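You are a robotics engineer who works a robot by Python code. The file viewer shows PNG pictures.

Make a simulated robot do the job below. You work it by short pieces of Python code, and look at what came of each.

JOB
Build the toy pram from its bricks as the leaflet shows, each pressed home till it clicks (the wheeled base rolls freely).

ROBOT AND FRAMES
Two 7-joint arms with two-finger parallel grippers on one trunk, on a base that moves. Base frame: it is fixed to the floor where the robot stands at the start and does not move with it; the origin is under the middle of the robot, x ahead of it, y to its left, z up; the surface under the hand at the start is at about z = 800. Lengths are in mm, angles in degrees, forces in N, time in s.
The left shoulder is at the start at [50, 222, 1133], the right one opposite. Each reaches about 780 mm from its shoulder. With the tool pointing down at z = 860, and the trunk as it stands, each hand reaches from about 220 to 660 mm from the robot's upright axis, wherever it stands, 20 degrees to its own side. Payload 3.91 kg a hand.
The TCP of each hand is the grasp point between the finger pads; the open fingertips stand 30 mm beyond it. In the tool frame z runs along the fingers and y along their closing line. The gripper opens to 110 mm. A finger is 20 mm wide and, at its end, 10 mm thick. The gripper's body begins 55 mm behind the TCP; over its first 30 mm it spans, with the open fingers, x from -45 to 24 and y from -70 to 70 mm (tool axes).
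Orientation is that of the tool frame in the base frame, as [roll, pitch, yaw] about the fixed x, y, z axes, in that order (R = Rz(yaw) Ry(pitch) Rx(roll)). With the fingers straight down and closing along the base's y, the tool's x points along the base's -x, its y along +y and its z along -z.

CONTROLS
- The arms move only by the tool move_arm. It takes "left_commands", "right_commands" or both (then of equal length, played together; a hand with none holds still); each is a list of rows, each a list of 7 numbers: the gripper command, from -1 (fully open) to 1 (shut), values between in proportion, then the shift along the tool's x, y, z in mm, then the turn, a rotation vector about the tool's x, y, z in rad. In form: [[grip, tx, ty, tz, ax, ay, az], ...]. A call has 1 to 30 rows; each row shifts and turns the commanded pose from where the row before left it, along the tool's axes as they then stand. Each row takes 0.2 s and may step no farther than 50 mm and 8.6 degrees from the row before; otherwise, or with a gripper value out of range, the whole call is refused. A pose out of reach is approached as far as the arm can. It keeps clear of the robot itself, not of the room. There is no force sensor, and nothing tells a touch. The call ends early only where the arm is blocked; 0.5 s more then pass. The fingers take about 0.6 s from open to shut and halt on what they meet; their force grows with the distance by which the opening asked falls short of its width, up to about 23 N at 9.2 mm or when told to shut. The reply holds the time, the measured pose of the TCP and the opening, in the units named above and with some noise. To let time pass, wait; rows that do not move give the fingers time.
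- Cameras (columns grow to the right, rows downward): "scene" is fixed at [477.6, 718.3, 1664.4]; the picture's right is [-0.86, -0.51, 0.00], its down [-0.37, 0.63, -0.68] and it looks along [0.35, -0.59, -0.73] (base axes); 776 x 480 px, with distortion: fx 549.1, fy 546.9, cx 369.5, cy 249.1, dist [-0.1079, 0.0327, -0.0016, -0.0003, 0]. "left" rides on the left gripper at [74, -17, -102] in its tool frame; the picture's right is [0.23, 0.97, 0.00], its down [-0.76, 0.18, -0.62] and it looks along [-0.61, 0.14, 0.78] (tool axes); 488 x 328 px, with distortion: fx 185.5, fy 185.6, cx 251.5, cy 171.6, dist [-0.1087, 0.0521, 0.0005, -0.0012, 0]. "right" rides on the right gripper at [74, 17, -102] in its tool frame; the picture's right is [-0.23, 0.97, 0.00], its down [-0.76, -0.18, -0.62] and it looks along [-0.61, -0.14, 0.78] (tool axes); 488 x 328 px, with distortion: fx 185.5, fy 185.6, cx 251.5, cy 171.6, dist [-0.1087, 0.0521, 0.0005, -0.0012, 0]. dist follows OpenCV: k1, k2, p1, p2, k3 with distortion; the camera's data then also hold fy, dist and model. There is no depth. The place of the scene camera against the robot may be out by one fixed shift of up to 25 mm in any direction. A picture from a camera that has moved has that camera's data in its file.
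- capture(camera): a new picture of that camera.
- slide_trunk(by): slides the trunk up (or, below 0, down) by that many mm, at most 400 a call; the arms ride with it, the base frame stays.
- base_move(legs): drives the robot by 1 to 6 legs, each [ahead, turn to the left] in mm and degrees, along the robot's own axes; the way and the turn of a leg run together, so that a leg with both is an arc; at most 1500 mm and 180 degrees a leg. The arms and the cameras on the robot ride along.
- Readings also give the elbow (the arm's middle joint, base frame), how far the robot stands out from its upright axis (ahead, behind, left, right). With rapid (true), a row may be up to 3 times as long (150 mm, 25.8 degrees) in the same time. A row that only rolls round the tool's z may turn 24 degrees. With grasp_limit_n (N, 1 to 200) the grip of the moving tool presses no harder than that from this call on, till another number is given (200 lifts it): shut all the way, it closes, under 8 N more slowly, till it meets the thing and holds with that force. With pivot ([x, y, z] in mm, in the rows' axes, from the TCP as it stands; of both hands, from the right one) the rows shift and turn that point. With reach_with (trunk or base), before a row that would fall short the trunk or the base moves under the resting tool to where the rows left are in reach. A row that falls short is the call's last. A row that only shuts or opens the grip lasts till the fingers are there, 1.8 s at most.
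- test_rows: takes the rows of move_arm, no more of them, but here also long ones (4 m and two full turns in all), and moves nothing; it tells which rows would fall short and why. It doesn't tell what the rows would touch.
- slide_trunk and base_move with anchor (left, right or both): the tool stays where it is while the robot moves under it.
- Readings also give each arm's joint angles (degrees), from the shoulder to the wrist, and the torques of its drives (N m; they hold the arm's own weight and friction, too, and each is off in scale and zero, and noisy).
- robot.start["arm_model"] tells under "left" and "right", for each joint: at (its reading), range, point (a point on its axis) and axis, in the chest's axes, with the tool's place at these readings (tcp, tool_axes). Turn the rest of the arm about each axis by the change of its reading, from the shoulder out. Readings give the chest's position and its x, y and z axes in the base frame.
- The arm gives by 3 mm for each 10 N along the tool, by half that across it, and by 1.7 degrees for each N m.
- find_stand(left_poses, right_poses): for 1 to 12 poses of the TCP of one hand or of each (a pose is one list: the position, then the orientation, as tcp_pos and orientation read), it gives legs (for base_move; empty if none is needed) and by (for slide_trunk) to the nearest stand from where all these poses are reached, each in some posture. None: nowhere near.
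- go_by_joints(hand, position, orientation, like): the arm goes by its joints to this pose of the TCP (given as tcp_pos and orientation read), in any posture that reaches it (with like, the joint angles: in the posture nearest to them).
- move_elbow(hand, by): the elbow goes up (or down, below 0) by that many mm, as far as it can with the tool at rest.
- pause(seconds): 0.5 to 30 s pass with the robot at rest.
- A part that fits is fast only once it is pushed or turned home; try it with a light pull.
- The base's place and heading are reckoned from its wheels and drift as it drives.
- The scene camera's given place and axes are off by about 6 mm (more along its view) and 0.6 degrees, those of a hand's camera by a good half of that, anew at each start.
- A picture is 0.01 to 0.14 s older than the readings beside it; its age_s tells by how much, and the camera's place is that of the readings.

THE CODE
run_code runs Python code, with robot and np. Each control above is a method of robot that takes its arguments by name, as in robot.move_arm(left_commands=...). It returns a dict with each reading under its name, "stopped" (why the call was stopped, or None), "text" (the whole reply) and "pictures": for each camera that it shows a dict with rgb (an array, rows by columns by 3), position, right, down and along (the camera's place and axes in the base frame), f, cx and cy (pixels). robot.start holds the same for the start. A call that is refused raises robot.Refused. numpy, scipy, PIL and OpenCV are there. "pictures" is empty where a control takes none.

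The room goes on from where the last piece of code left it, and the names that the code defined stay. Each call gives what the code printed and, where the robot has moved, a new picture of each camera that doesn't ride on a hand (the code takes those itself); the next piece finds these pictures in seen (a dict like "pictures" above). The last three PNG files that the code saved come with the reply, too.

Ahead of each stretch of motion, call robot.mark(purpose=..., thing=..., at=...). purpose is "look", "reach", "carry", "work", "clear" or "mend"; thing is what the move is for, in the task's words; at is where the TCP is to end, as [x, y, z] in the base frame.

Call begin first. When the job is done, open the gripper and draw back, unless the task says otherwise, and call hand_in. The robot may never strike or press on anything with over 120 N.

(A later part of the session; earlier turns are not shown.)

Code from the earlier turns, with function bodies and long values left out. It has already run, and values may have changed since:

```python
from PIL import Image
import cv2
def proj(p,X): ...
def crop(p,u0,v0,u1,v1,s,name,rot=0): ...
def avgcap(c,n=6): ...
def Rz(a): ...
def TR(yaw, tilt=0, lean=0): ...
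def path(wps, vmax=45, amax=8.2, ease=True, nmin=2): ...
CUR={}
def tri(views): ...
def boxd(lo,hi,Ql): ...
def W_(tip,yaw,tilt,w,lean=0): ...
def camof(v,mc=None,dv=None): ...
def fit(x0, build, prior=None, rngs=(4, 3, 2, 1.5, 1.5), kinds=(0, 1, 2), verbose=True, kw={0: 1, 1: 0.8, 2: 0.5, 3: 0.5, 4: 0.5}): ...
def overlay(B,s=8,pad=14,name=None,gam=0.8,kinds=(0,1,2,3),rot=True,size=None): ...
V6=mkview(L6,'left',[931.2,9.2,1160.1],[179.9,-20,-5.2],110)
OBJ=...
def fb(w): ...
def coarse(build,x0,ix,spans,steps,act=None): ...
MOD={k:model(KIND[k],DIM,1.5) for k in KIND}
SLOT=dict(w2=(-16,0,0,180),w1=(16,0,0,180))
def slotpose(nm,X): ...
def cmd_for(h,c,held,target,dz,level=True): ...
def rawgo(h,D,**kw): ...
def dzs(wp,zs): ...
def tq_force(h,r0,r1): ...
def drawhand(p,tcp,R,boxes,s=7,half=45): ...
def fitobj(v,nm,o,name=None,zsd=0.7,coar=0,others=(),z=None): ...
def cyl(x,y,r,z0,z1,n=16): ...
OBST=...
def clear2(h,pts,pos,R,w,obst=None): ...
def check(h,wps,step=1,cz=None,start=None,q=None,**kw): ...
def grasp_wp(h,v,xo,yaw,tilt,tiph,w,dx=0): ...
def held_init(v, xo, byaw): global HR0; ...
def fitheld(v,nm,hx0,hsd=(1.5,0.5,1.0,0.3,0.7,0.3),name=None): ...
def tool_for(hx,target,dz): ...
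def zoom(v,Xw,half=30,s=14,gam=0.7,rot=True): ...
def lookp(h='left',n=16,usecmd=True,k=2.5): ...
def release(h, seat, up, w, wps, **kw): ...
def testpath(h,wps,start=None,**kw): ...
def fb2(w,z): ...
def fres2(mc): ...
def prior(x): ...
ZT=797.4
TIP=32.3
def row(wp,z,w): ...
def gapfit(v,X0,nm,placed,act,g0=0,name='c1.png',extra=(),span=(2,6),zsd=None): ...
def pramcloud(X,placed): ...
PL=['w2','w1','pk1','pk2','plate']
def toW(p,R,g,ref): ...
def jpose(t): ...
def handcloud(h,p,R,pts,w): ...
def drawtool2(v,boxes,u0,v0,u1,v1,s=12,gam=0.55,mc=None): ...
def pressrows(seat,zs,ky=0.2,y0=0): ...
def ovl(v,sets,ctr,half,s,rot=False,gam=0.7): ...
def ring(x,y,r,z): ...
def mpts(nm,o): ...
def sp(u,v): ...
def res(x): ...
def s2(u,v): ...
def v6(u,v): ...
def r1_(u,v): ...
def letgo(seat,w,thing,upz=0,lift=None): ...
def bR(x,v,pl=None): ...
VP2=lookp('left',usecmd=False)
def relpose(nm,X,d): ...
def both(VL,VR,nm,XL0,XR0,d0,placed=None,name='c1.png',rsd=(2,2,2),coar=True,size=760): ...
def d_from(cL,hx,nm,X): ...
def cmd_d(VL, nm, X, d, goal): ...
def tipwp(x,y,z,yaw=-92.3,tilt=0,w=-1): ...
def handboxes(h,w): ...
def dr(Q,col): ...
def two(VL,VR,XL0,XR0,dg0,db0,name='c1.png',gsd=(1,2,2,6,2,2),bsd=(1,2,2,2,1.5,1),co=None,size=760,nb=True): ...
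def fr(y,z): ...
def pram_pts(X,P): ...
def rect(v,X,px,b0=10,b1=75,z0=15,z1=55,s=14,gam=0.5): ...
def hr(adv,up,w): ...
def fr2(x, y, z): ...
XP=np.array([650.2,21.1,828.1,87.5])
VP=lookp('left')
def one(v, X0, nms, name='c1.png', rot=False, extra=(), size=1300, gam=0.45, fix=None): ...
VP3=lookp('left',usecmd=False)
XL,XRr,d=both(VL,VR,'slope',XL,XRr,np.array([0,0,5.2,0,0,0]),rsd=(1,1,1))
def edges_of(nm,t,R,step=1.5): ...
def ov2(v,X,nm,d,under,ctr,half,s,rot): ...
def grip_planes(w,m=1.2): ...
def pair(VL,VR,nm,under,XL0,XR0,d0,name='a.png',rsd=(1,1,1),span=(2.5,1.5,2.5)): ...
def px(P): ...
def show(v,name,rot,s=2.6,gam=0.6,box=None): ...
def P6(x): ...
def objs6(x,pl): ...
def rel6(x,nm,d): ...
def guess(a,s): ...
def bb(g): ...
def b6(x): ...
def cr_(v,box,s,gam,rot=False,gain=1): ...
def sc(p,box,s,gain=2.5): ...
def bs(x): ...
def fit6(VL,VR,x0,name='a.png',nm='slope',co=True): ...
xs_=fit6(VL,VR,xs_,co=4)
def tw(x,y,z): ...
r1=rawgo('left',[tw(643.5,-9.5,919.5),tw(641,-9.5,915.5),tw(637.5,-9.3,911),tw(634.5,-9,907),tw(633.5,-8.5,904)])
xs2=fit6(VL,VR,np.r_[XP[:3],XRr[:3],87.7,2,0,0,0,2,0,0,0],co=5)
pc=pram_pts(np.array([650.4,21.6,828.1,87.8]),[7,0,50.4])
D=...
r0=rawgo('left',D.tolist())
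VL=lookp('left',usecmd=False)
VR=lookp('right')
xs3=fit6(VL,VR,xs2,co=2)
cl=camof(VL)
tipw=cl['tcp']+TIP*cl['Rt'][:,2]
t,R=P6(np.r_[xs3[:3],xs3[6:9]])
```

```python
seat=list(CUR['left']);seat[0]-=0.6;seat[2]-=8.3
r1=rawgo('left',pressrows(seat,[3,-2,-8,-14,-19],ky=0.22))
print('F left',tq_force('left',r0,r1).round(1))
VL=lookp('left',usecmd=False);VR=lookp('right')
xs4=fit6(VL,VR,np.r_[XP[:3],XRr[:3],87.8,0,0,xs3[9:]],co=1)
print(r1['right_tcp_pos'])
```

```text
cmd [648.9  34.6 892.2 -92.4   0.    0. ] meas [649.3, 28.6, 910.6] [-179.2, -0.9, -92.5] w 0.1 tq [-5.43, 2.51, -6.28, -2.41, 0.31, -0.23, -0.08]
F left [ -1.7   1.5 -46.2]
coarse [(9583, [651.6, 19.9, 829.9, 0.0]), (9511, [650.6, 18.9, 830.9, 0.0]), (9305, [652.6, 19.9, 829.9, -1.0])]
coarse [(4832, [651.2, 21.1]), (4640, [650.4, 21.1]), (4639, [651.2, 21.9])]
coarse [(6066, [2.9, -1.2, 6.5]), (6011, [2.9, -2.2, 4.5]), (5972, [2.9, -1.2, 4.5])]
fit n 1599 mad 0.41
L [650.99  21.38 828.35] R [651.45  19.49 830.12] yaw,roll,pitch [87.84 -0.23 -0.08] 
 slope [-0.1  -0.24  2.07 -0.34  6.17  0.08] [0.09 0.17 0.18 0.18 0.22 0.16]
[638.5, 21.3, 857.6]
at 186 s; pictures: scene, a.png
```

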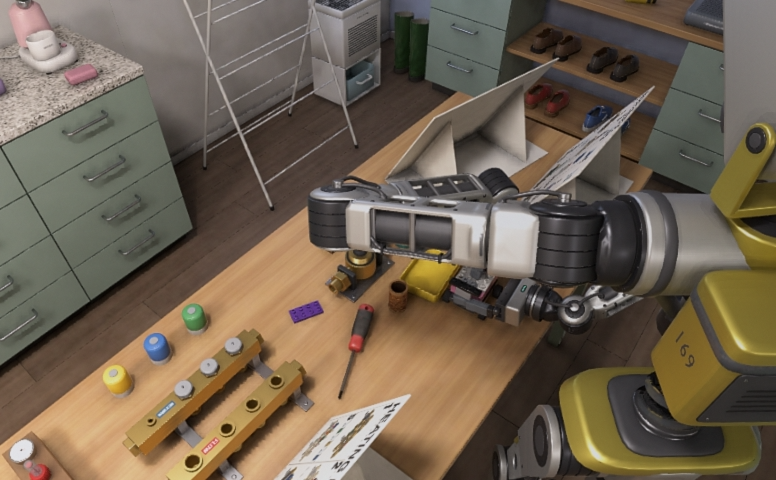

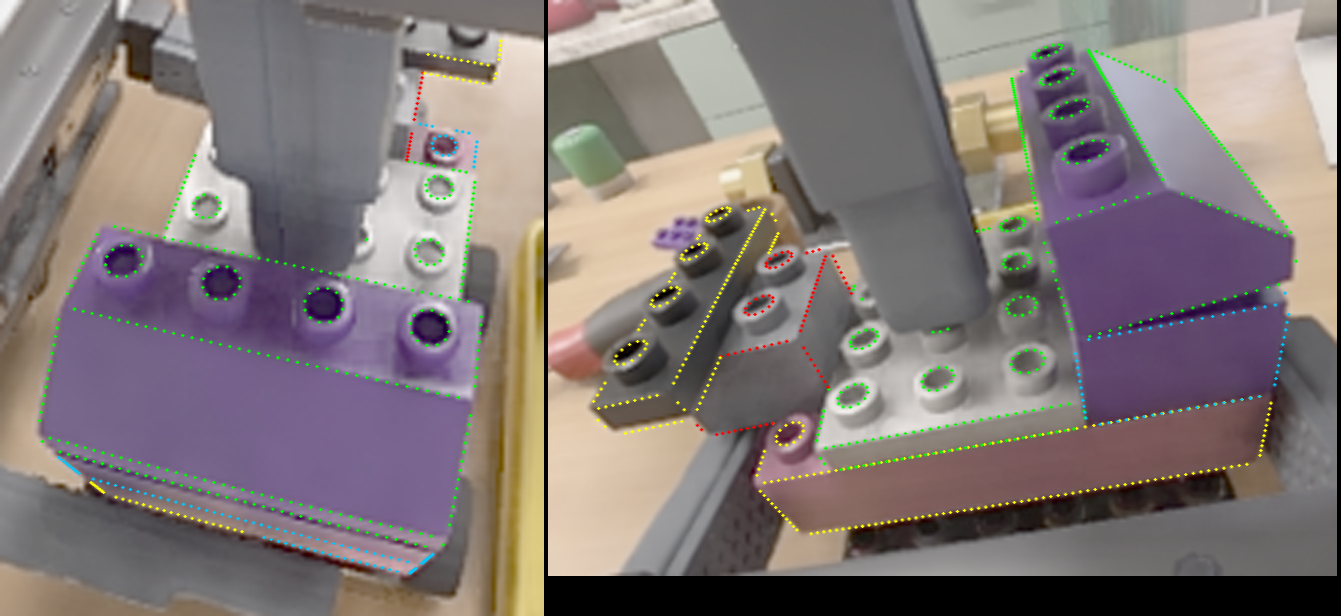

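```python
XP=np.array([651.0,22.3,828.3,87.8]);XRr=np.r_[xs4[3:6],87.8]
pc=pram_pts(XP,[-30,0,82.4]);print(pc)
robot.mark(purpose='reach',thing='purple slope brick (press home)',at=[float(x) for x in tw(*pc)[:3]])
s0=list(seat);s0[2]+=1
D=np.r_[[pressrows(seat,[-8],ky=0.22)[0]],[s0],path([s0,tw(651,28,905),tw(650.5,16,922),tw(pc[0],pc[1],pc[2]+9)],vmax=20)]
r0=rawgo('left',D.tolist())
VL=lookp('left',usecmd=False);VR=lookp('right')
xs5=fit6(VL,VR,xs4,co=1)
cl=camof(VL);tipw=cl['tcp']+TIP*cl['Rt'][:,2];t,R=P6(np.r_[xs5[:3],xs5[6:9]]);print('tip in body frame',(tipw-t)@R)
cr=camof(VR);print('pram in right tool',(xs5[3:6]+[0,0,30.5]-cr['tcp'])@cr['Rt'])
```

```text
[649.85  -7.68 910.7 ]
cmd [648.6  -5.9 951.7 -92.4   0.    0. ] meas [649.3, -8.8, 950.3] [-179.7, 0.3, -92.6] w 0.1 tq [7.53, 2.16, 4.89, 2.27, -0.09, -0.03, 0.03]
coarse [(13163, [650.4, 20.5, 830.1, -0.2]), (12903, [649.4, 20.5, 830.1, 0.8]), (11739, [651.4, 20.5, 830.1, -1.2])]
coarse [(3935, [651.2, 20.6]), (3888, [651.2, 21.4]), (3758, [650.4, 20.6])]
coarse [(5800, [2.1, -0.3, 6.2]), (5750, [1.4, 0.7, 6.2]), (5656, [1.4, 0.7, 4.2])]
fit n 1618 mad 0.38
L [651.05  21.82 827.48] R [651.19  20.92 829.33] yaw,roll,pitch [87.94 -0.07 -0.49] 
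 slope [-0.29 -0.08  2.45 -0.54  6.58 -0.02] [0.09 0.17 0.15 0.18 0.22 0.16]
tip in body frame [-30.05  -0.06  91.67]
pram in right tool [ 5.27  0.19 10.57]
at 188 s; pictures: scene, a.png
```

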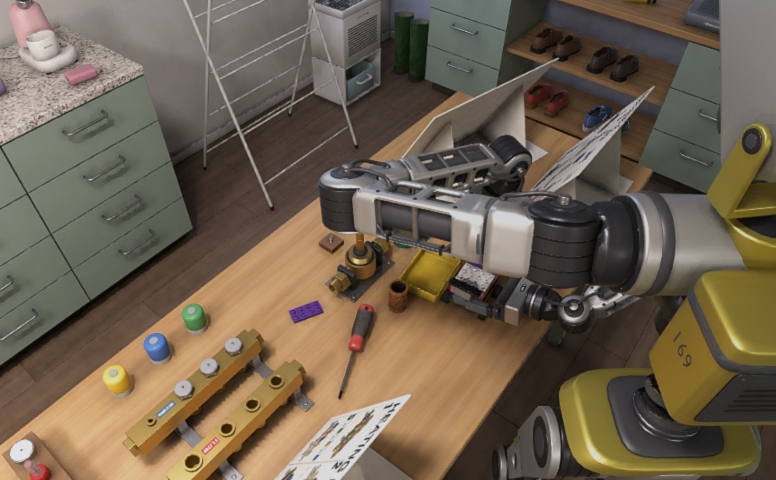

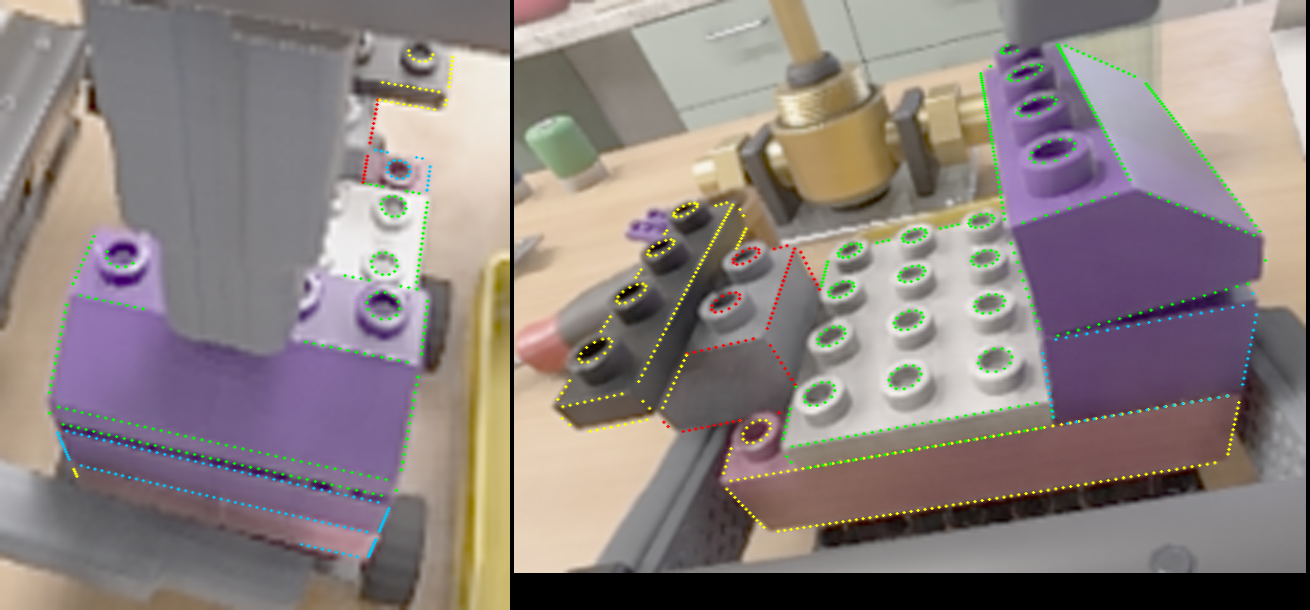

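```python
seat=list(CUR['left']);seat[2]-=9.3
robot.mark(purpose='work',thing='purple slope brick (press home)',at=[float(x) for x in seat[:3]])
r1=rawgo('left',pressrows(seat,[3,-2,-8,-14,-20],ky=0.17))
print('F left',tq_force('left',r0,r1).round(1),r1['right_tcp_pos'])
VL=lookp('left',usecmd=False);VR=lookp('right')
xs6=fit6(VL,VR,np.r_[xs5[:9],0,0,1,0,2,0],co=1)
cr=camof(VR);print('pram in right tool',(xs6[3:6]+[0,0,30.5]-cr['tcp'])@cr['Rt'])
show(VR,'b.png',False,4.2,box=(100,20,400,230))
```

```text
cmd [648.6  -2.5 922.4 -92.4   0.    0. ] meas [648.2, -9.2, 942.5] [-179.3, -0.6, -92.7] w 0.1 tq [-5.91, 2.42, -6.86, -2.28, 0.05, -0.25, -0.03]
F left [  0.3   0.3 -47.9] [638.0, 21.7, 856.3]
coarse [(12879, [651.2, 21.9, 829.3, -0.1]), (12771, [652.2, 21.9, 829.3, -1.1]), (11364, [650.2, 21.9, 829.3, 0.9])]
coarse [(3365, [650.4, 23.4]), (3328, [650.4, 24.2]), (3071, [651.2, 23.4])]
coarse [(4784, [-0.4, 0.0, 0.0]), (4581, [0.3, -1.0, 0.0]), (4278, [-0.4, -1.0, 0.0])]
fit n 1441 mad 0.4
L [650.75  23.57 827.96] R [652.07  22.1  828.88] yaw,roll,pitch [87.66 -0.55 -0.37] 
 slope [-0.32 -0.12 -0.03  0.39  0.67  0.23] [0.1  0.19 0.2  0.22 0.25 0.17]
pram in right tool [ 5.67 -0.76 12.48]
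at 189 s; pictures: scene, a.png, b.png
```

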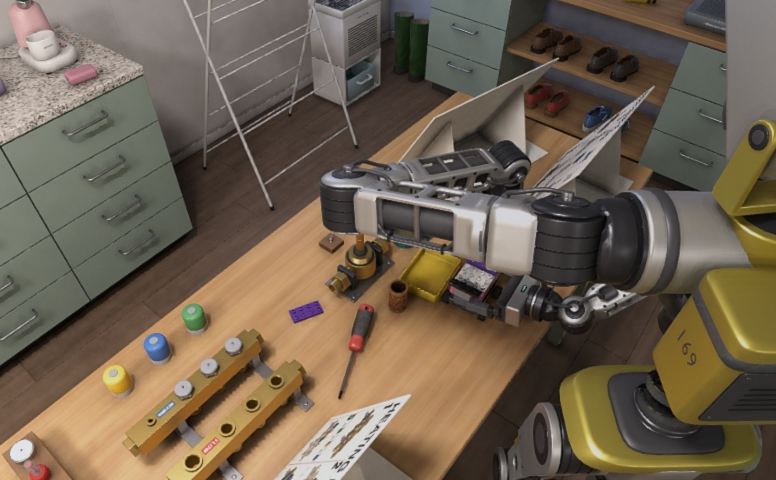

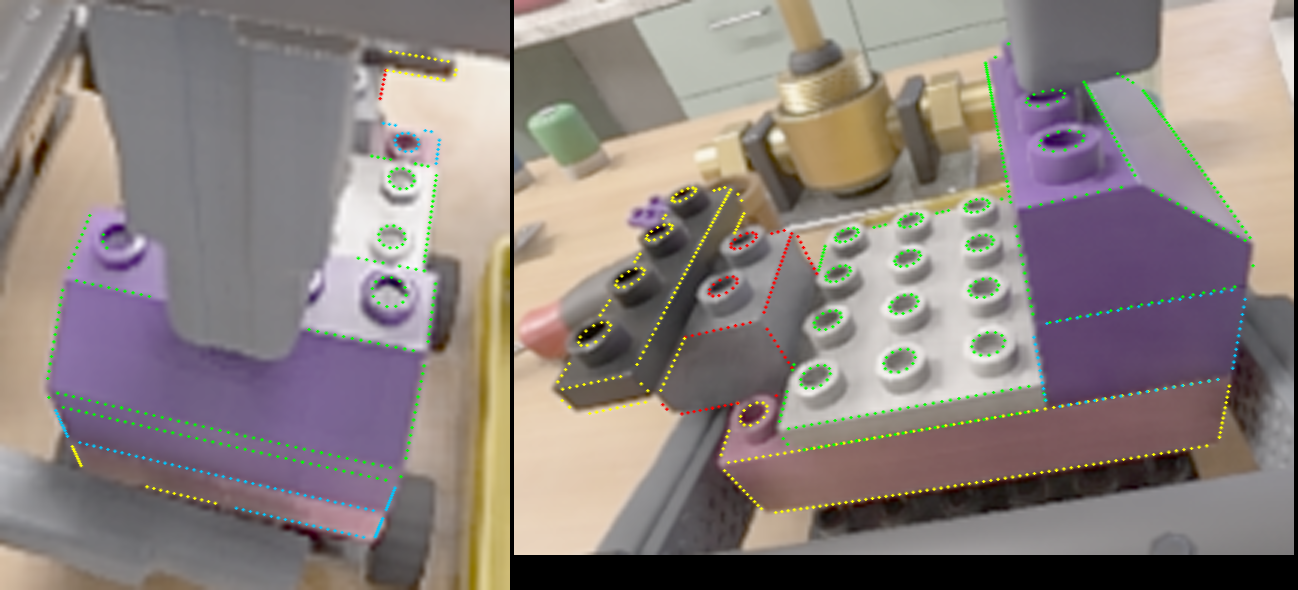

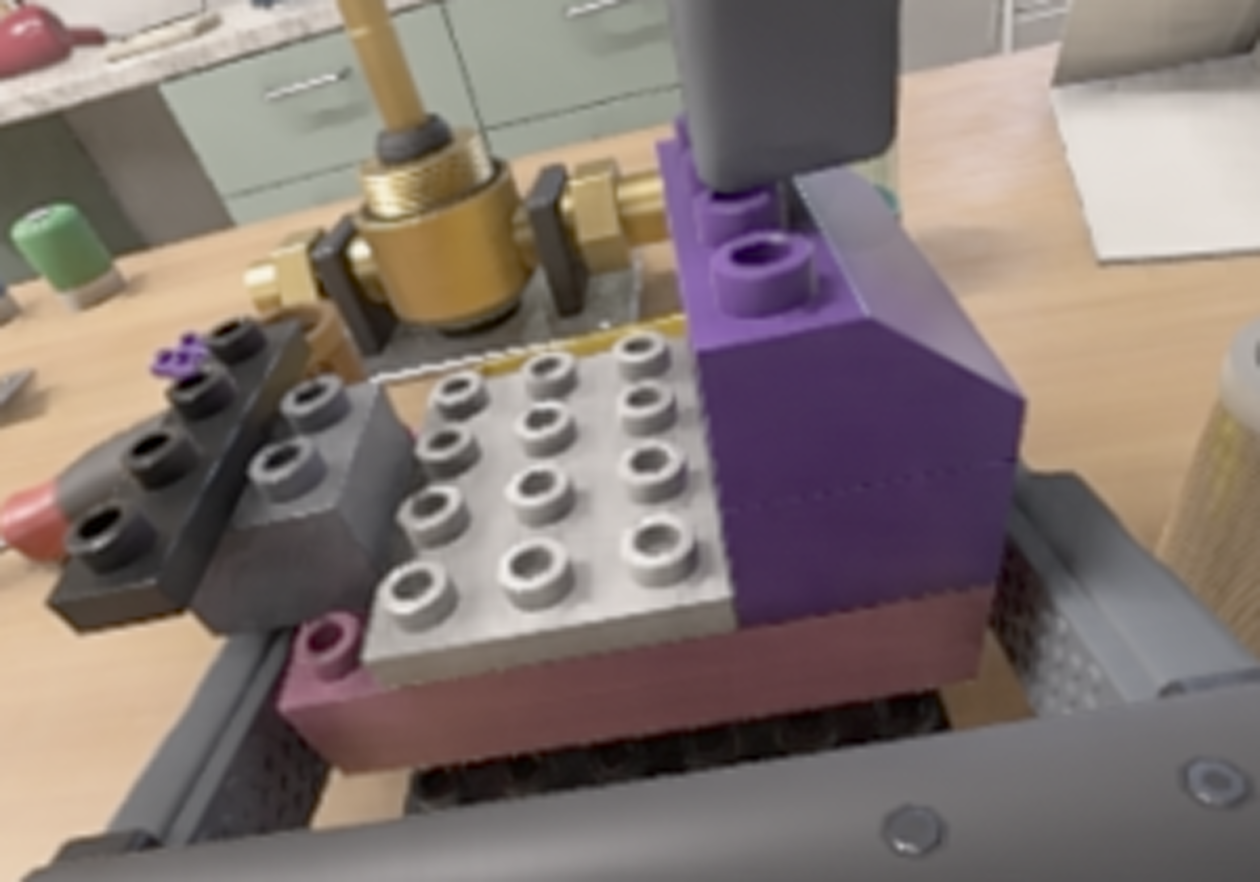

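```python
PL.append('slope');XP=np.array([650.8,23.0,828.2,87.7]);XRr=np.r_[651.3,21.7,829.7,87.6];OBST['PRAM']=pramcloud(XP,PL)
o=OBJ['pplate'];tg=np.array([o[0],o[1],ZT])+Rz(o[2])@[8,0,0]
up=row(seat,seat[2]+16,-1)
wps=[seat,up,W_([745,85,945],-78,0,40),W_([850,185,925],-50,0,78),tipwp(tg[0]-6,tg[1],ZT+60,o[2]-2,0,78),tipwp(tg[0],tg[1],ZT+32,o[2],0,78)]
q=check('left',wps[1:]+[tipwp(tg[0],tg[1],ZT+2,o[2],0,78)],1,start=seat);testpath('left',wps+[tipwp(tg[0],tg[1],ZT+2,o[2],0,78)])
```

```text
[651.  -4. 962. -92.   0.] [  65.   65.  -80.  129. -106.   87.   32.] e 0.0 elb [ 797.  245. 1175.] [('PRAM', 22), ('RH', 55)]
[682.  25. 971. -88.   0.] [  65.   74.  -79.  131. -104.   84.   29.] e 0.0 elb [ 794.  289. 1194.] [('PRAM', 32), ('RH', 81)]
[713.  55. 974. -83.   0.] [  65.   83.  -79.  131. -102.   81.   25.] e 0.0 elb [ 785.  330. 1212.] [('PRAM', 49), ('RH', 82)]
[744.  84. 975. -78.   0.] [  64.   90.  -80.  129. -100.   78.   21.] e 0.0 elb [ 771.  365. 1229.] [('PRAM', 58), ('dirty', 85)]
[775. 115. 973. -71.   0.] [ 64.  97. -81. 126. -98.  74.  19.] e 0.0 elb [ 755.  391. 1244.] [('tap', 71), ('PRAM', 77)]
[802. 143. 968. -63.   0.] [ 63. 102. -83. 122. -96.  71.  18.] e 0.0 elb [ 743.  409. 1254.] [('tap', 72), ('dirty', 78)]
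[829. 169. 962. -55.   0.] [ 63. 104. -85. 117. -94.  68.  18.] e 0.0 elb [ 734.  419. 1261.] [('dirty', 74), ('tap', 74)]
[860. 192. 950. -48.   0.] [ 62. 105. -87. 110. -91.  65.  17.] e 0.0 elb [ 732.  421. 1262.] [('tap', 64), ('dirty', 82)]
[891. 211. 928. -41.   0.] [ 61. 103. -90. 101. -89.  61.  16.] e 0.0 elb [ 739.  413. 1256.] [('tap', 38), ('screw', 81)]
[916. 222. 895. -36.   0.] [ 59.  98. -94.  91. -86.  56.  16.] e 0.0 elb [ 751.  398. 1245.] [('tap', 18), ('manif', 73)]
[924. 223. 853. -33.   0.] [ 56.  93. -97.  84. -83.  50.  16.] e 0.0 elb [ 765.  376. 1228.] [('tap', 6), ('manif', 68)]
[924. 223. 832. -33.   0.] [ 55.  90. -99.  81. -82.  46.  15.] e 0.0 elb [ 770.  366. 1219.] [('tap', 6), ('manif', 62)]
12 every row is in reach
at 189 s; pictures: scene
```

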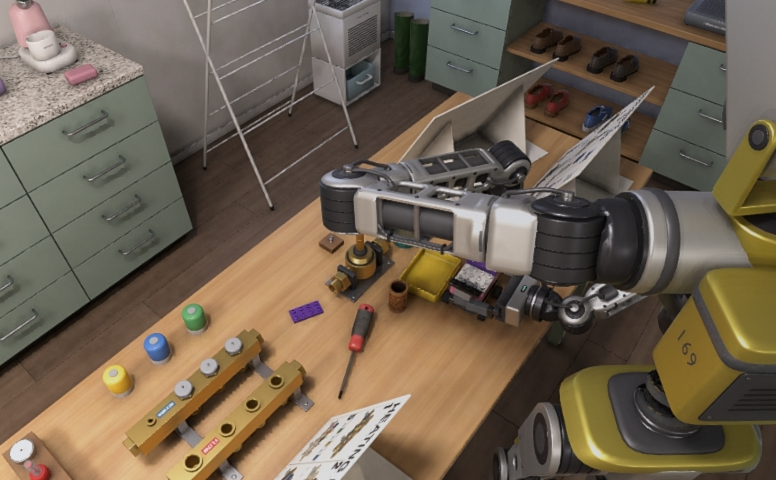

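```python
g=OBST['tap'];print(g[g[:,1]>130].min(0),g[g[:,1]>130].max(0))
S3_=avgcap('scene',8);crop(S3_,280,255,370,330,11,'a.png')
cV6=camof(V6);u=proj(camof(VP3),np.array([892,150,830.]));print(u,proj(camof(VP),np.array([892,150,830.])),proj(camof(VP2),np.array([892,150,830.])))
ims=[]
for v in [VP,VP2]:
    c=camof(v);u,w_=proj(c,np.array([892,150,830.])).astype(int);print(u-30,w_-30)
    ims.append(cv2.resize(np.pad((255*(v['rgbf']/255)**0.6).astype(np.uint8),((40,40),(40,40),(0,0)))[w_+10:w_+70,u+10:u+70],None,fx=10,fy=10,interpolation=cv2.INTER_CUBIC))
Image.fromarray(np.hstack(ims)).save('b.png')
```

```text
[862.13 131.36 797.  ] [913.87 168.   865.  ]
[371.24 250.52] [354.77 229.08] [481.85 228.18]
324 199
451 198
at 189 s; pictures: a.png, b.png
```

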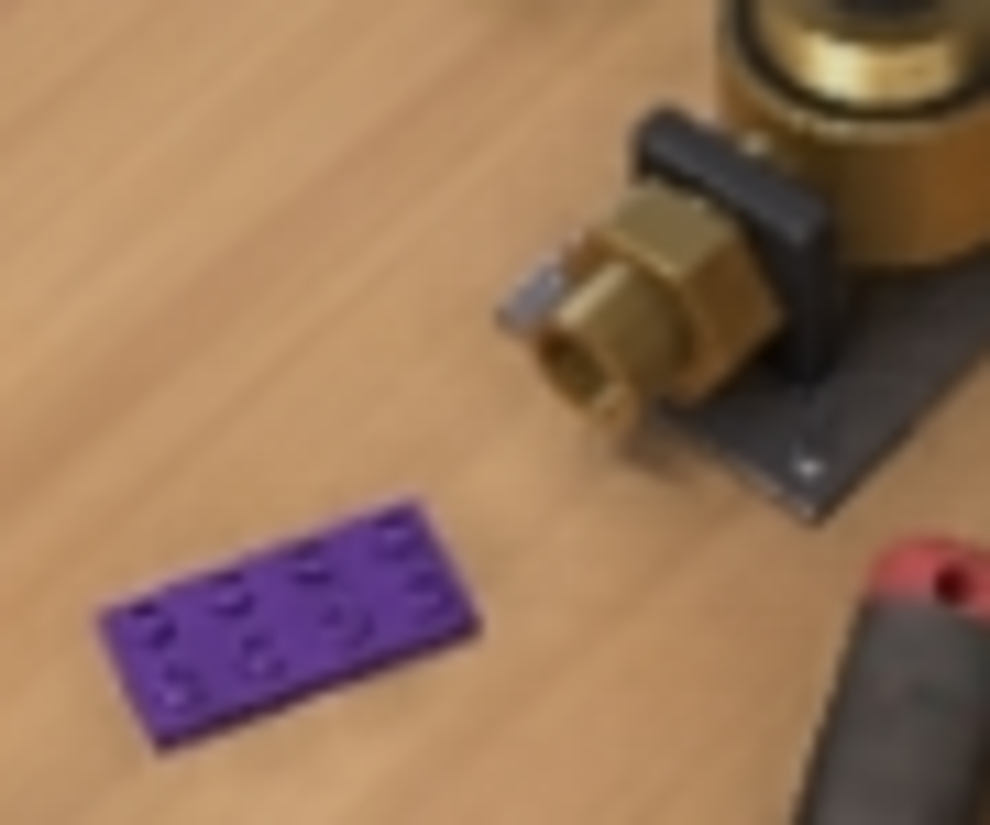

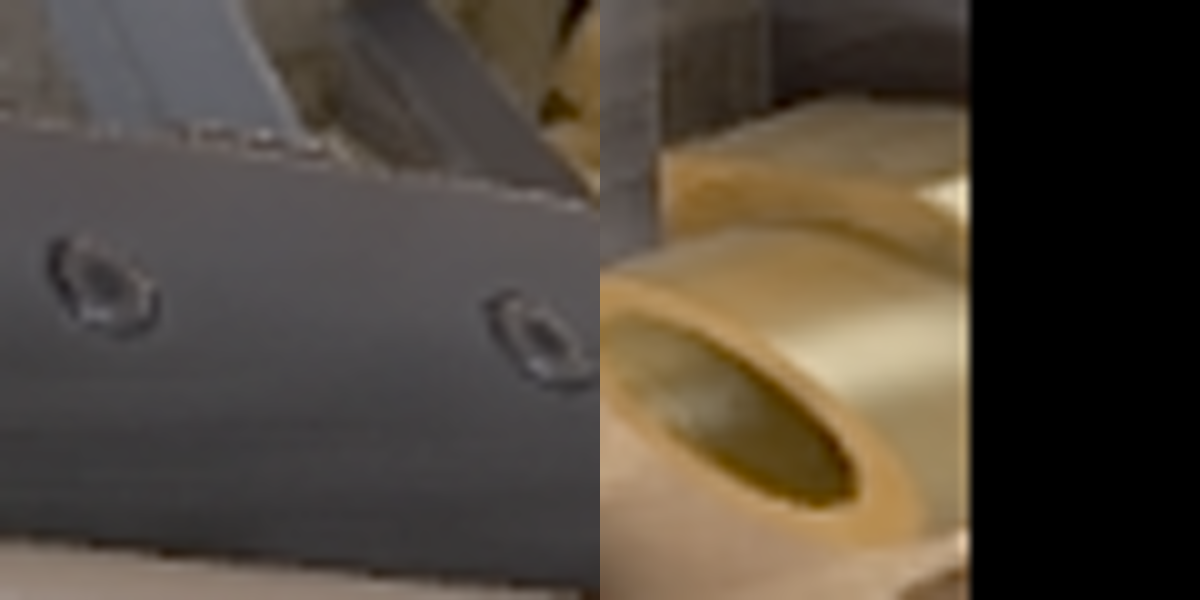

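```python
def s3(u,v): return np.array([280+(u+.5)/11-.5,255+(v+.5)/11-.5])
o=OBJ['pplate'];cor=np.array([[16,32,6.4],[16,-32,6.4],[-16,-32,6.4],[-16,32,6.4]])@Rz(o[2]).T+[o[0],o[1],ZT]
d3=np.array([s3(97,612),s3(417,497),s3(478,615),s3(158,738)])-proj(S3_,cor);print(d3)
M=tri([(S3_,s3(572,372)-d3.mean(0)),(camof(VP2),np.array([451+(130+.5)/10-.5,198+(410+.5)/10-.5]))]);print(M)
mouth=M[0];ax=np.array([np.cos(np.radians(83)),np.sin(np.radians(83)),0]);e1=np.cross(ax,[0,0,1])
pipe=np.array([mouth-ax*s+r_*(np.cos(a)*e1+np.sin(a)*np.array([0,0,1])) for s,r_ in [(0,12),(5,12),(10,12),(16,20),(22,20),(30,20)] for a in np.linspace(0,6.28,40)])
for w_ in [78,74]:
    wp=tipwp(tg[0],tg[1],ZT+2,o[2],0,w_);Ql=(pipe-wp[:3])@TR(*wp[3:6]);print(w_,[round(boxd(lo,hi,Ql),1) for lo,hi in handboxes('left',w_)])
```

```text
[[2.2  3.88]
 [1.07 4.59]
 [0.39 3.77]
 [1.97 3.39]]
(array([892.01, 170.92, 832.  ]), [[0.3, -0.9], [-3.0, -0.1]])
78 [np.float64(38.9), np.float64(71.7), np.float64(109.1), np.float64(121.2), np.float64(7.1), np.float64(94.9), np.float64(1.2), np.float64(94.9)]
74 [np.float64(38.9), np.float64(71.7), np.float64(109.1), np.float64(121.2), np.float64(9.1), np.float64(92.9), np.float64(3.0), np.float64(92.9)]
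at 189 s; pictures: none, as the robot has not moved
```

```python
import inspect
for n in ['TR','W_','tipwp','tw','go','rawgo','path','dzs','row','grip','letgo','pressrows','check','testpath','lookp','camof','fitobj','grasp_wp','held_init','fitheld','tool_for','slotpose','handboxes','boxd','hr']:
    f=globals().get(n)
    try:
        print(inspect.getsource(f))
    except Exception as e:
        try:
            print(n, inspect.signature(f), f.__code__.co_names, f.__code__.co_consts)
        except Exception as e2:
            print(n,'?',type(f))
print(CUR); print(seat); print(OBJ['pplate']); print(tg)
```

```text
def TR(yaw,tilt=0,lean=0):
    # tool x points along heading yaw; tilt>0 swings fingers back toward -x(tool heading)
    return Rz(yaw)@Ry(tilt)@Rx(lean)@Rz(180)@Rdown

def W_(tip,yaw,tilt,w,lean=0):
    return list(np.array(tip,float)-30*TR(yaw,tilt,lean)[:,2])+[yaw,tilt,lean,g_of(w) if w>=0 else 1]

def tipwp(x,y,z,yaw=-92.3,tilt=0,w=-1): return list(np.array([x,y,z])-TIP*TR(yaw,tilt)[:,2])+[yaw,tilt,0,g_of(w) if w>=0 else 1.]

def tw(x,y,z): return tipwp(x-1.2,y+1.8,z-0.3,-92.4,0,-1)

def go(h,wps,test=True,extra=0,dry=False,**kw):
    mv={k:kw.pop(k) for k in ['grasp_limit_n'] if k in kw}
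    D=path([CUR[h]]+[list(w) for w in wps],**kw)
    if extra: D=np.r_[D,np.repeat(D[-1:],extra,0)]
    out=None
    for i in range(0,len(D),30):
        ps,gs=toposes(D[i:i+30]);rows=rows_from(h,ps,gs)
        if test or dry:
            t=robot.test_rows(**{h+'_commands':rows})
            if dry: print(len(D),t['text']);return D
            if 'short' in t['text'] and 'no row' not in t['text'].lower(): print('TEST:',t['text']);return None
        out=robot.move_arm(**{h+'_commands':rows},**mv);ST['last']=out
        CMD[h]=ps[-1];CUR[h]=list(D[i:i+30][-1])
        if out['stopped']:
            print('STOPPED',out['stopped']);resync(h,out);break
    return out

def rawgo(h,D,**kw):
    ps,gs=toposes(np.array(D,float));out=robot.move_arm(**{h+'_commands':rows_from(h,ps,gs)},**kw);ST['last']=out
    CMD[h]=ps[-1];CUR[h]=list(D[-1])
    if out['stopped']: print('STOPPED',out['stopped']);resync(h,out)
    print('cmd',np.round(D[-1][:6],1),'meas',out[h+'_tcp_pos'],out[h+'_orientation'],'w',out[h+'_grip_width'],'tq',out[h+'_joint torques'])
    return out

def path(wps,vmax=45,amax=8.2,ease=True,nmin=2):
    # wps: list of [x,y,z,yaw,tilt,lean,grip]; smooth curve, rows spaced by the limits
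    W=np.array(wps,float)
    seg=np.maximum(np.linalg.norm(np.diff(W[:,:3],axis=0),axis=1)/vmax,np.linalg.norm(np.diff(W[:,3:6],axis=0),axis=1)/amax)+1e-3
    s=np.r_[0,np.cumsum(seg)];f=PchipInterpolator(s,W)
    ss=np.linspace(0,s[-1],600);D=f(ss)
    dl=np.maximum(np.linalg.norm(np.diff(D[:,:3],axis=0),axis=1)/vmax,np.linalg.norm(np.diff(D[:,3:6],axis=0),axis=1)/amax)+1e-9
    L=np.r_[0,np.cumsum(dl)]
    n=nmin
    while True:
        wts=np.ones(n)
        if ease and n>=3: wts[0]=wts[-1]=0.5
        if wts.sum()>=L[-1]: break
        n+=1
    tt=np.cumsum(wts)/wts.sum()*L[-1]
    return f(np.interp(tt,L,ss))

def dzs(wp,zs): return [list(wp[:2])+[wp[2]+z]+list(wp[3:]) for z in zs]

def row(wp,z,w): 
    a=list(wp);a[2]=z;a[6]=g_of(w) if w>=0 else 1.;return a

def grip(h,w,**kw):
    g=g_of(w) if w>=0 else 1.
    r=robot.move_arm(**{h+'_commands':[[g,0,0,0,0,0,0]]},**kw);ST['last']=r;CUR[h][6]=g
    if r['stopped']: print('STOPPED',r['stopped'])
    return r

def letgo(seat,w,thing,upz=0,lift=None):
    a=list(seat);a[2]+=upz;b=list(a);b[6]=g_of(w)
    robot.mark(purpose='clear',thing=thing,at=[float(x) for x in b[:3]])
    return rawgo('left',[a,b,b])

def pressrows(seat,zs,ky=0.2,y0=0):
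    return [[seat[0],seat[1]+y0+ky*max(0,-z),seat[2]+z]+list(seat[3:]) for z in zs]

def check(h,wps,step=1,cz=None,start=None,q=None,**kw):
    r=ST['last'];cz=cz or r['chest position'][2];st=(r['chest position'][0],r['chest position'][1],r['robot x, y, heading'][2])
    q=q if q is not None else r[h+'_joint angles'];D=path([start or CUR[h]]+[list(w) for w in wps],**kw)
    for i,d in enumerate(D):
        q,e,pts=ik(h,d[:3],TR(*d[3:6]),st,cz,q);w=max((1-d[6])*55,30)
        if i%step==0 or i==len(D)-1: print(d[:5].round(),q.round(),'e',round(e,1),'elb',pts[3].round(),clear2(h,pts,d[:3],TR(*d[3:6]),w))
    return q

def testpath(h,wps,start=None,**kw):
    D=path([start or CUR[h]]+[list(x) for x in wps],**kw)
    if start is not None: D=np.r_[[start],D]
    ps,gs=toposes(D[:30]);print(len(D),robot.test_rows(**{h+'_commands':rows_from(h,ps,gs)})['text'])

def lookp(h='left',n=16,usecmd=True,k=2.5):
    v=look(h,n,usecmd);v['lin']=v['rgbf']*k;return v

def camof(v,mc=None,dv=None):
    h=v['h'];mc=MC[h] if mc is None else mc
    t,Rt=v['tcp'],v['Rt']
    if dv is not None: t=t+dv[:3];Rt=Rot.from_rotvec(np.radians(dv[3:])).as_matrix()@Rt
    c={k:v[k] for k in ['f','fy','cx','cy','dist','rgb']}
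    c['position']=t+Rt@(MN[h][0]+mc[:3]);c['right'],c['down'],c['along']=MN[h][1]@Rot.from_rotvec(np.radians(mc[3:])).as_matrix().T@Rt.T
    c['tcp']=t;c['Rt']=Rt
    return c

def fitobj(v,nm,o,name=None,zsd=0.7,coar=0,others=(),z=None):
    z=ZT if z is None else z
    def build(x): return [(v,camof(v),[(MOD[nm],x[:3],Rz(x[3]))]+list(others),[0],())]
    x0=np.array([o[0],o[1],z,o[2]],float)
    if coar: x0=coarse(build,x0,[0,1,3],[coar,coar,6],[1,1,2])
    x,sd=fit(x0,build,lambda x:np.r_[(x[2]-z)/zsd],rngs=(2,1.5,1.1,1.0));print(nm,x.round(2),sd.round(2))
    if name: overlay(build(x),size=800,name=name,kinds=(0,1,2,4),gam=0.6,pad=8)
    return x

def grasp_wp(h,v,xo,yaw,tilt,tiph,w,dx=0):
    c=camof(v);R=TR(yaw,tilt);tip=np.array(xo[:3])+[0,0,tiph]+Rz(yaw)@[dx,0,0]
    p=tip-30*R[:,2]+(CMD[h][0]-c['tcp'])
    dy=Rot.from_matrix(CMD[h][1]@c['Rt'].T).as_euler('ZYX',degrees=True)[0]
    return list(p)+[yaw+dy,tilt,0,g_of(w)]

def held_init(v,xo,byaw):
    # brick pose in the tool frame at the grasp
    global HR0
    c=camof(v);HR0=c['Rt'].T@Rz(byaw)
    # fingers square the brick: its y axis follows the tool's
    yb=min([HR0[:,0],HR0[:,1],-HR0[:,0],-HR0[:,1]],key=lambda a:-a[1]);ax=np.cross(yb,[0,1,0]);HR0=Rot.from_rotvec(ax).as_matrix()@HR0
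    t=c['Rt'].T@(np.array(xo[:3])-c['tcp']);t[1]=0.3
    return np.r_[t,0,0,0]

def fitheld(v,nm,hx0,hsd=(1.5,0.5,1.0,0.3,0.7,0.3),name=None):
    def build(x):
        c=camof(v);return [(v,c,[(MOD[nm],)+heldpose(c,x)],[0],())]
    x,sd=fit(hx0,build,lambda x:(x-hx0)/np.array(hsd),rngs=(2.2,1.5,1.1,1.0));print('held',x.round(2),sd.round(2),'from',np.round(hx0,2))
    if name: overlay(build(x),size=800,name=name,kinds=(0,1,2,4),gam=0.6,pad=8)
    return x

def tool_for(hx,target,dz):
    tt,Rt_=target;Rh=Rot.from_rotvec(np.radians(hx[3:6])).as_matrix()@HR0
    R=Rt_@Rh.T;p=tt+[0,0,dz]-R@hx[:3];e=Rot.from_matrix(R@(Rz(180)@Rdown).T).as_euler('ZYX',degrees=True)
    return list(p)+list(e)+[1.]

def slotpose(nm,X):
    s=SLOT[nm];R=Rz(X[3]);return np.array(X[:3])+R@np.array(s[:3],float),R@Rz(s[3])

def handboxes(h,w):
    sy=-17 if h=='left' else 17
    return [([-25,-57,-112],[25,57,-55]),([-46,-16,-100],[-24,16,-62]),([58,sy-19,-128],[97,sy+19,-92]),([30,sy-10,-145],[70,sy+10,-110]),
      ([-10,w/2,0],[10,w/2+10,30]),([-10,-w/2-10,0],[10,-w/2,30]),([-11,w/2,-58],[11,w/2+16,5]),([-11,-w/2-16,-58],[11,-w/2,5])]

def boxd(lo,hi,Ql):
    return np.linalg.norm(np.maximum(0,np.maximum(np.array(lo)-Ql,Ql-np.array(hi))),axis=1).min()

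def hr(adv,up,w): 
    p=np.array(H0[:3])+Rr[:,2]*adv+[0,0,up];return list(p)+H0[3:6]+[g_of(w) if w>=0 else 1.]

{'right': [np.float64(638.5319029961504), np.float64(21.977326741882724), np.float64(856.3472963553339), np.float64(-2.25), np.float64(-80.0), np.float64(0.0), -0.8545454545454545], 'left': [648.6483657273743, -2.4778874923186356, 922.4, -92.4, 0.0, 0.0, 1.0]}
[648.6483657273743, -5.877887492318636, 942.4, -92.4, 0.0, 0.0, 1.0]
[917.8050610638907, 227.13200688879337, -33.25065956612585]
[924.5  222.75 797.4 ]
at 189 s; pictures: none, as the robot has not moved
```

```python
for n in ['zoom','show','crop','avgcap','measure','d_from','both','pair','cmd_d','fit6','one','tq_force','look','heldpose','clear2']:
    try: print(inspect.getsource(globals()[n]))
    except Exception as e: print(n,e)
print(pipe.shape,pipe.min(0),pipe.max(0))
print(type(MOD['pplate']), {k:(np.shape(v)) for k,v in MOD['pplate'].items()} if isinstance(MOD['pplate'],dict) else [np.shape(a) for a in MOD['pplate']])
print(SLOT)
```

```text
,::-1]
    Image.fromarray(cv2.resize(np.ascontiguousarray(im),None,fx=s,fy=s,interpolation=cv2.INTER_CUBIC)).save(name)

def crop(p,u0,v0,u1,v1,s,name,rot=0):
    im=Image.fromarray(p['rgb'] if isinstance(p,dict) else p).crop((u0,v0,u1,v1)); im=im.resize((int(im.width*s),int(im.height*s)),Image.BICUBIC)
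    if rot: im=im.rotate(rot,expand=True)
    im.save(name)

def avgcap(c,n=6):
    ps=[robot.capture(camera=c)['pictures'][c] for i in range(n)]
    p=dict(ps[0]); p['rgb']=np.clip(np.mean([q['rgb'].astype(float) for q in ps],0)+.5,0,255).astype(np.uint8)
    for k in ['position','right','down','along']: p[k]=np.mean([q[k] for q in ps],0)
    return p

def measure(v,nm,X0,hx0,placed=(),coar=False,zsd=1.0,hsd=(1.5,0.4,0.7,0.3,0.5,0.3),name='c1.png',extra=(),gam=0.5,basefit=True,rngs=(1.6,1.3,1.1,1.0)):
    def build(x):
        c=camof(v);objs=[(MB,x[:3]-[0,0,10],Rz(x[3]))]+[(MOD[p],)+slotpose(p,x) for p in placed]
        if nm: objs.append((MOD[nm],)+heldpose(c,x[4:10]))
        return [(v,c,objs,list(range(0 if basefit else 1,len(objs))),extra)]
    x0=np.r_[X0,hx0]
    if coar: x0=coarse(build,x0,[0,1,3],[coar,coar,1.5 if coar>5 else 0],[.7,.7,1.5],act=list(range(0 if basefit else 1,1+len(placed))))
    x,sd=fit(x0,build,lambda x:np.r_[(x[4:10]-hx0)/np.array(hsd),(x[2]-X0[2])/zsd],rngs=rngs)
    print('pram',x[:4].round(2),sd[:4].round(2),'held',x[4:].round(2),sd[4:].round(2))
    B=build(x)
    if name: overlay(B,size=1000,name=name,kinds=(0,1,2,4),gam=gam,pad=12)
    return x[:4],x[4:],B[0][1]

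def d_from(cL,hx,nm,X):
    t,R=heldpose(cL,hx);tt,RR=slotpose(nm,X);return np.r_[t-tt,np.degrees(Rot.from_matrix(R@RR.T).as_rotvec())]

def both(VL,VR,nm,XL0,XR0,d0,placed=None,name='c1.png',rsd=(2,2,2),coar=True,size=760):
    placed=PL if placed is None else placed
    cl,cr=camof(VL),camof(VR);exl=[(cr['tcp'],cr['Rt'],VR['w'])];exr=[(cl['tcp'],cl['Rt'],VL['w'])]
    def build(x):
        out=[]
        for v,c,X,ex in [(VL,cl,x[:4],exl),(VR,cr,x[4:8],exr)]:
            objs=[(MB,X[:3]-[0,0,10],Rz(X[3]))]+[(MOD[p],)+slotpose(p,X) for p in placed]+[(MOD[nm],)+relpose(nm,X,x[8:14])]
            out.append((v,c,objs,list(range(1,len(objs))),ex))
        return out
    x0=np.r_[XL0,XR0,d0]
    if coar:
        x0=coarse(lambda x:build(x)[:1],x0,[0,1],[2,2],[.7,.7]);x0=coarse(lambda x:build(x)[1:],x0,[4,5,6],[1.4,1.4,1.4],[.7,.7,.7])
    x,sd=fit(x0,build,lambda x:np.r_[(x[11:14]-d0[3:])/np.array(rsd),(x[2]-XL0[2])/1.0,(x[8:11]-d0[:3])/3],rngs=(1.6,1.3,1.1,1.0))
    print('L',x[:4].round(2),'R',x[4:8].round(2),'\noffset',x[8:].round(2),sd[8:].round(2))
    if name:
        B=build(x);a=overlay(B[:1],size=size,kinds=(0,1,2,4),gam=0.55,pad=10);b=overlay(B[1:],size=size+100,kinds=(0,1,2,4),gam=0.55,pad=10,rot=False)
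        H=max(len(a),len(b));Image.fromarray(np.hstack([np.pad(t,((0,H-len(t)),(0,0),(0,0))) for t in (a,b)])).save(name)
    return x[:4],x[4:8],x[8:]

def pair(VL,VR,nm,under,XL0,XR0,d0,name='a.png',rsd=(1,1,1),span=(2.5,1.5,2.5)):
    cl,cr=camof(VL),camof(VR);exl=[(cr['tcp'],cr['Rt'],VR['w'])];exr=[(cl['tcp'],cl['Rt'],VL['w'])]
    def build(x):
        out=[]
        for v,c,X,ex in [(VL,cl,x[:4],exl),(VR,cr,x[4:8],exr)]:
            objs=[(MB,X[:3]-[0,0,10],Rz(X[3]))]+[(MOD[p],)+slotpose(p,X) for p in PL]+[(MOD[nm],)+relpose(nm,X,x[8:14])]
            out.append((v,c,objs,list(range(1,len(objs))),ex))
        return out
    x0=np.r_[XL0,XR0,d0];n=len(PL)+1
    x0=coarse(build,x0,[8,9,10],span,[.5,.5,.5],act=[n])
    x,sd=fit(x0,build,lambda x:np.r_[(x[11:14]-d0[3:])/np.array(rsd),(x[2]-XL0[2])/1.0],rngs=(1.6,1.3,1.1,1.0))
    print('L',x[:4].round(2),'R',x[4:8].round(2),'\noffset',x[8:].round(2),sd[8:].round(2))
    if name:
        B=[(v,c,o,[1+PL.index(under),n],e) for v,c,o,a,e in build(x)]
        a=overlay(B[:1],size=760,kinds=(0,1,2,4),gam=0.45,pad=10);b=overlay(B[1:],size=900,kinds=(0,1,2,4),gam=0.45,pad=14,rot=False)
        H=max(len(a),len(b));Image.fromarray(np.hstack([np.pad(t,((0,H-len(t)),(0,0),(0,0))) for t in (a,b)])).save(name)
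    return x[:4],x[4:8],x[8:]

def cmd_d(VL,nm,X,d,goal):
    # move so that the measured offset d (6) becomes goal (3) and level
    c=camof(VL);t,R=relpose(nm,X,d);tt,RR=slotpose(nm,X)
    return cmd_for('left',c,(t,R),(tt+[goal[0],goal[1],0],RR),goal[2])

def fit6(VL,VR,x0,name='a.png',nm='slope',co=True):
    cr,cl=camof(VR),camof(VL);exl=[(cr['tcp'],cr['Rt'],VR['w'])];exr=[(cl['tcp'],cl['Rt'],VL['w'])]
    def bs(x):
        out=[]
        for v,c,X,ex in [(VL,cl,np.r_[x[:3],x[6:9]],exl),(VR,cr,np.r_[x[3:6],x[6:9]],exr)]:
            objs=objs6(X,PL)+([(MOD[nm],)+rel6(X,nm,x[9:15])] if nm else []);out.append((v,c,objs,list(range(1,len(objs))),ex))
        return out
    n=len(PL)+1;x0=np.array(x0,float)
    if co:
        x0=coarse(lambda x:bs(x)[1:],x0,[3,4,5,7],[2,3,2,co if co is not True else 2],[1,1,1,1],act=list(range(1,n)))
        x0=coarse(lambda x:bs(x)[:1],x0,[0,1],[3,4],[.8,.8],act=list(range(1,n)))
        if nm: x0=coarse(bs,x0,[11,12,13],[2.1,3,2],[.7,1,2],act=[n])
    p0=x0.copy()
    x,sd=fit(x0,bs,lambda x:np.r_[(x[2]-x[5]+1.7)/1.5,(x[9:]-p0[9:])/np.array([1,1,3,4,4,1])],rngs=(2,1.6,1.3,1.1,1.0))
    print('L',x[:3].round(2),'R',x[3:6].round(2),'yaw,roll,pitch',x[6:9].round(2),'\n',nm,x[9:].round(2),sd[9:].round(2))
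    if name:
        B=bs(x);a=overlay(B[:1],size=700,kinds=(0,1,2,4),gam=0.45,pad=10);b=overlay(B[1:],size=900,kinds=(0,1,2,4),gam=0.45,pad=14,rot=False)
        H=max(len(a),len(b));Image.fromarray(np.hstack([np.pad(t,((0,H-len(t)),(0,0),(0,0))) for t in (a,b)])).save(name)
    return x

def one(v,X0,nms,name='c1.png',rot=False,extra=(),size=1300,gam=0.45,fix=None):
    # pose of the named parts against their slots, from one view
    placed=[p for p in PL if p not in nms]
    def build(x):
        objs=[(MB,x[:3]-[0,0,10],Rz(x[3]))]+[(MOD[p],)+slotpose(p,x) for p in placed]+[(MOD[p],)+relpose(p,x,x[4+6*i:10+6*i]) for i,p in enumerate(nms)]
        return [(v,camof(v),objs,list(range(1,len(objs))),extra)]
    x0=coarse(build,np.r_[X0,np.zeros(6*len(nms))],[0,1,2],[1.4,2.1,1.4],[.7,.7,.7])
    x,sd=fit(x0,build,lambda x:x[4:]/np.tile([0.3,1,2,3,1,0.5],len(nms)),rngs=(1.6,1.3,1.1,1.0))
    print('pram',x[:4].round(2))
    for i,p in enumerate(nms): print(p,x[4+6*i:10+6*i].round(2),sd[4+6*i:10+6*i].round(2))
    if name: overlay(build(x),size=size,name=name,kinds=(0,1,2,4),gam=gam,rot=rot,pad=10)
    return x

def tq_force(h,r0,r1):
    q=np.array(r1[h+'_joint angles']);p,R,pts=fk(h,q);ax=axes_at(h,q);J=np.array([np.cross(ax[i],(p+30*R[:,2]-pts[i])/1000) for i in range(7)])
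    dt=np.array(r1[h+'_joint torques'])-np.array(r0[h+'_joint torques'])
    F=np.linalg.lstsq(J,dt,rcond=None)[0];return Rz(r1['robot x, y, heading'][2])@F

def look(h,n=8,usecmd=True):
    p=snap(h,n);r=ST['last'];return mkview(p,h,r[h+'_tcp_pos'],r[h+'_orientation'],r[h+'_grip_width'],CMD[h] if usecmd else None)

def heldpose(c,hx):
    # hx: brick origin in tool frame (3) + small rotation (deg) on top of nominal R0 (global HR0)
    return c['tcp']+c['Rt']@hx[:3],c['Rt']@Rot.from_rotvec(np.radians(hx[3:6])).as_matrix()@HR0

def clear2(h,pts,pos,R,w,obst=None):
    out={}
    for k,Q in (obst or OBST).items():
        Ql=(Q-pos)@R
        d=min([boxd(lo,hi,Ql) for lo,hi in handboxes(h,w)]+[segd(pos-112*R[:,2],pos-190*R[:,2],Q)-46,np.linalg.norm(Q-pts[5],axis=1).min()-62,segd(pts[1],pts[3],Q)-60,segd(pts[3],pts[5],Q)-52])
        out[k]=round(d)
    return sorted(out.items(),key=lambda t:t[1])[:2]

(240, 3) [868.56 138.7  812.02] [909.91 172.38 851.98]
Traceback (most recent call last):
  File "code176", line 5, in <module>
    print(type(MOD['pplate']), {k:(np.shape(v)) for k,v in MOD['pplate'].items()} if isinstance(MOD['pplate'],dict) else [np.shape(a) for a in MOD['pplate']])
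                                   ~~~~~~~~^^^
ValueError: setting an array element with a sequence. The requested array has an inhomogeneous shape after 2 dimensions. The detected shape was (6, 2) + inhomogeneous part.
at 189 s; pictures: none, as the robot has not moved
```

```python
print(SLOT)
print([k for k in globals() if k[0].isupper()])
S=avgcap('scene',8)
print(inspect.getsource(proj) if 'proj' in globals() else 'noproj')
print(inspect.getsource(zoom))
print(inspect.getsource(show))
Image.fromarray(S['rgb']).resize((1552,960),Image.BICUBIC).save('a.png')
```

```text
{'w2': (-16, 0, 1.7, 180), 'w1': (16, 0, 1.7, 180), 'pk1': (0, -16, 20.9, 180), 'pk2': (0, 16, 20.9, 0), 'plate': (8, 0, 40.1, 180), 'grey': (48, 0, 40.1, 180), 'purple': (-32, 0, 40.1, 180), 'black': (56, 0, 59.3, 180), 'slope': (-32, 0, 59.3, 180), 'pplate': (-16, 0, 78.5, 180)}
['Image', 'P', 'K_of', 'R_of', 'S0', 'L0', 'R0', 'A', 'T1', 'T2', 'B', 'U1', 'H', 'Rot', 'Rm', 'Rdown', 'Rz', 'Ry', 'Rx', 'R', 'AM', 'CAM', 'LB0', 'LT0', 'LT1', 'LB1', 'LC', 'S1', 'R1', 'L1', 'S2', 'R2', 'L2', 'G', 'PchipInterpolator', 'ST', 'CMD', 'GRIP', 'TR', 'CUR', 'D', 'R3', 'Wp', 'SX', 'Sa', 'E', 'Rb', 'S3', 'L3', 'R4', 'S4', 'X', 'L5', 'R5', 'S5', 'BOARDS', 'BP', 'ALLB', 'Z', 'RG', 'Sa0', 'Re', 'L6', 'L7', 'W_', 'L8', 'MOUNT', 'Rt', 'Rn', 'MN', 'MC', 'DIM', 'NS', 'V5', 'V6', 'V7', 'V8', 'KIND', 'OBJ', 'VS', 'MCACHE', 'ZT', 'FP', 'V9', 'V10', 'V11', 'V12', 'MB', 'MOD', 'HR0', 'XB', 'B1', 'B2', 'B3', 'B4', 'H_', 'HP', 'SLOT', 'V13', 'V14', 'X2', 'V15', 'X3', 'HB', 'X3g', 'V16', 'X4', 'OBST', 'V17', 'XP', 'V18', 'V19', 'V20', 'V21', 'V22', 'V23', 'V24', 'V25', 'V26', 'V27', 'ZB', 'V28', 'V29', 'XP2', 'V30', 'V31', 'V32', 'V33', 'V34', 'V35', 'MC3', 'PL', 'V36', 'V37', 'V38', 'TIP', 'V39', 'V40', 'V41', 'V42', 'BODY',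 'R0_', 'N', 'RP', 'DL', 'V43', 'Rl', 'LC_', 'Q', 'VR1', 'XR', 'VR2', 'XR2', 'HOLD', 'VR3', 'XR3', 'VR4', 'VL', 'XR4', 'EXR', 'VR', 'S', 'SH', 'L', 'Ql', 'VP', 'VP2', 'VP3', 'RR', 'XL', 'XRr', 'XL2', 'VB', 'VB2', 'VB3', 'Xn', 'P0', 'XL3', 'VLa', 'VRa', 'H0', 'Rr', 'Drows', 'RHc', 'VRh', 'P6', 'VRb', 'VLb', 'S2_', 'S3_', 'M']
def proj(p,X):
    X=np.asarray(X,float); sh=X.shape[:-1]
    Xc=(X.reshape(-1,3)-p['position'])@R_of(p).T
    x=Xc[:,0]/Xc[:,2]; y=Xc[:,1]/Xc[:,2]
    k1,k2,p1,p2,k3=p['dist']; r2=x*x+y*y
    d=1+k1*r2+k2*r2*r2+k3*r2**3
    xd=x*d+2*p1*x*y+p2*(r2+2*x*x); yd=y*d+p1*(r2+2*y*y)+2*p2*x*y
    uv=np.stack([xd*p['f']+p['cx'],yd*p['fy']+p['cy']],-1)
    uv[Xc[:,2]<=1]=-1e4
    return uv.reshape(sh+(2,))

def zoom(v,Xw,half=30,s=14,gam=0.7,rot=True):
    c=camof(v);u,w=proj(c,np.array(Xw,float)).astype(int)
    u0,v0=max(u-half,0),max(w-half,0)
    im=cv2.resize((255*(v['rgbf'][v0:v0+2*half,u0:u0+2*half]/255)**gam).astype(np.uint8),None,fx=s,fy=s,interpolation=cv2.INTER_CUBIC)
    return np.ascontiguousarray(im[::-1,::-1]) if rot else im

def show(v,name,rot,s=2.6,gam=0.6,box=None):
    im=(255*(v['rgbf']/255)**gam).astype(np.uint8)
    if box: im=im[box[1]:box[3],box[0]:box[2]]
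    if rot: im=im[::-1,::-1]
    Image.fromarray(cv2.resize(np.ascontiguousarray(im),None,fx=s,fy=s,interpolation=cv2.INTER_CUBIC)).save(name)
at 189 s; pictures: a.png
```

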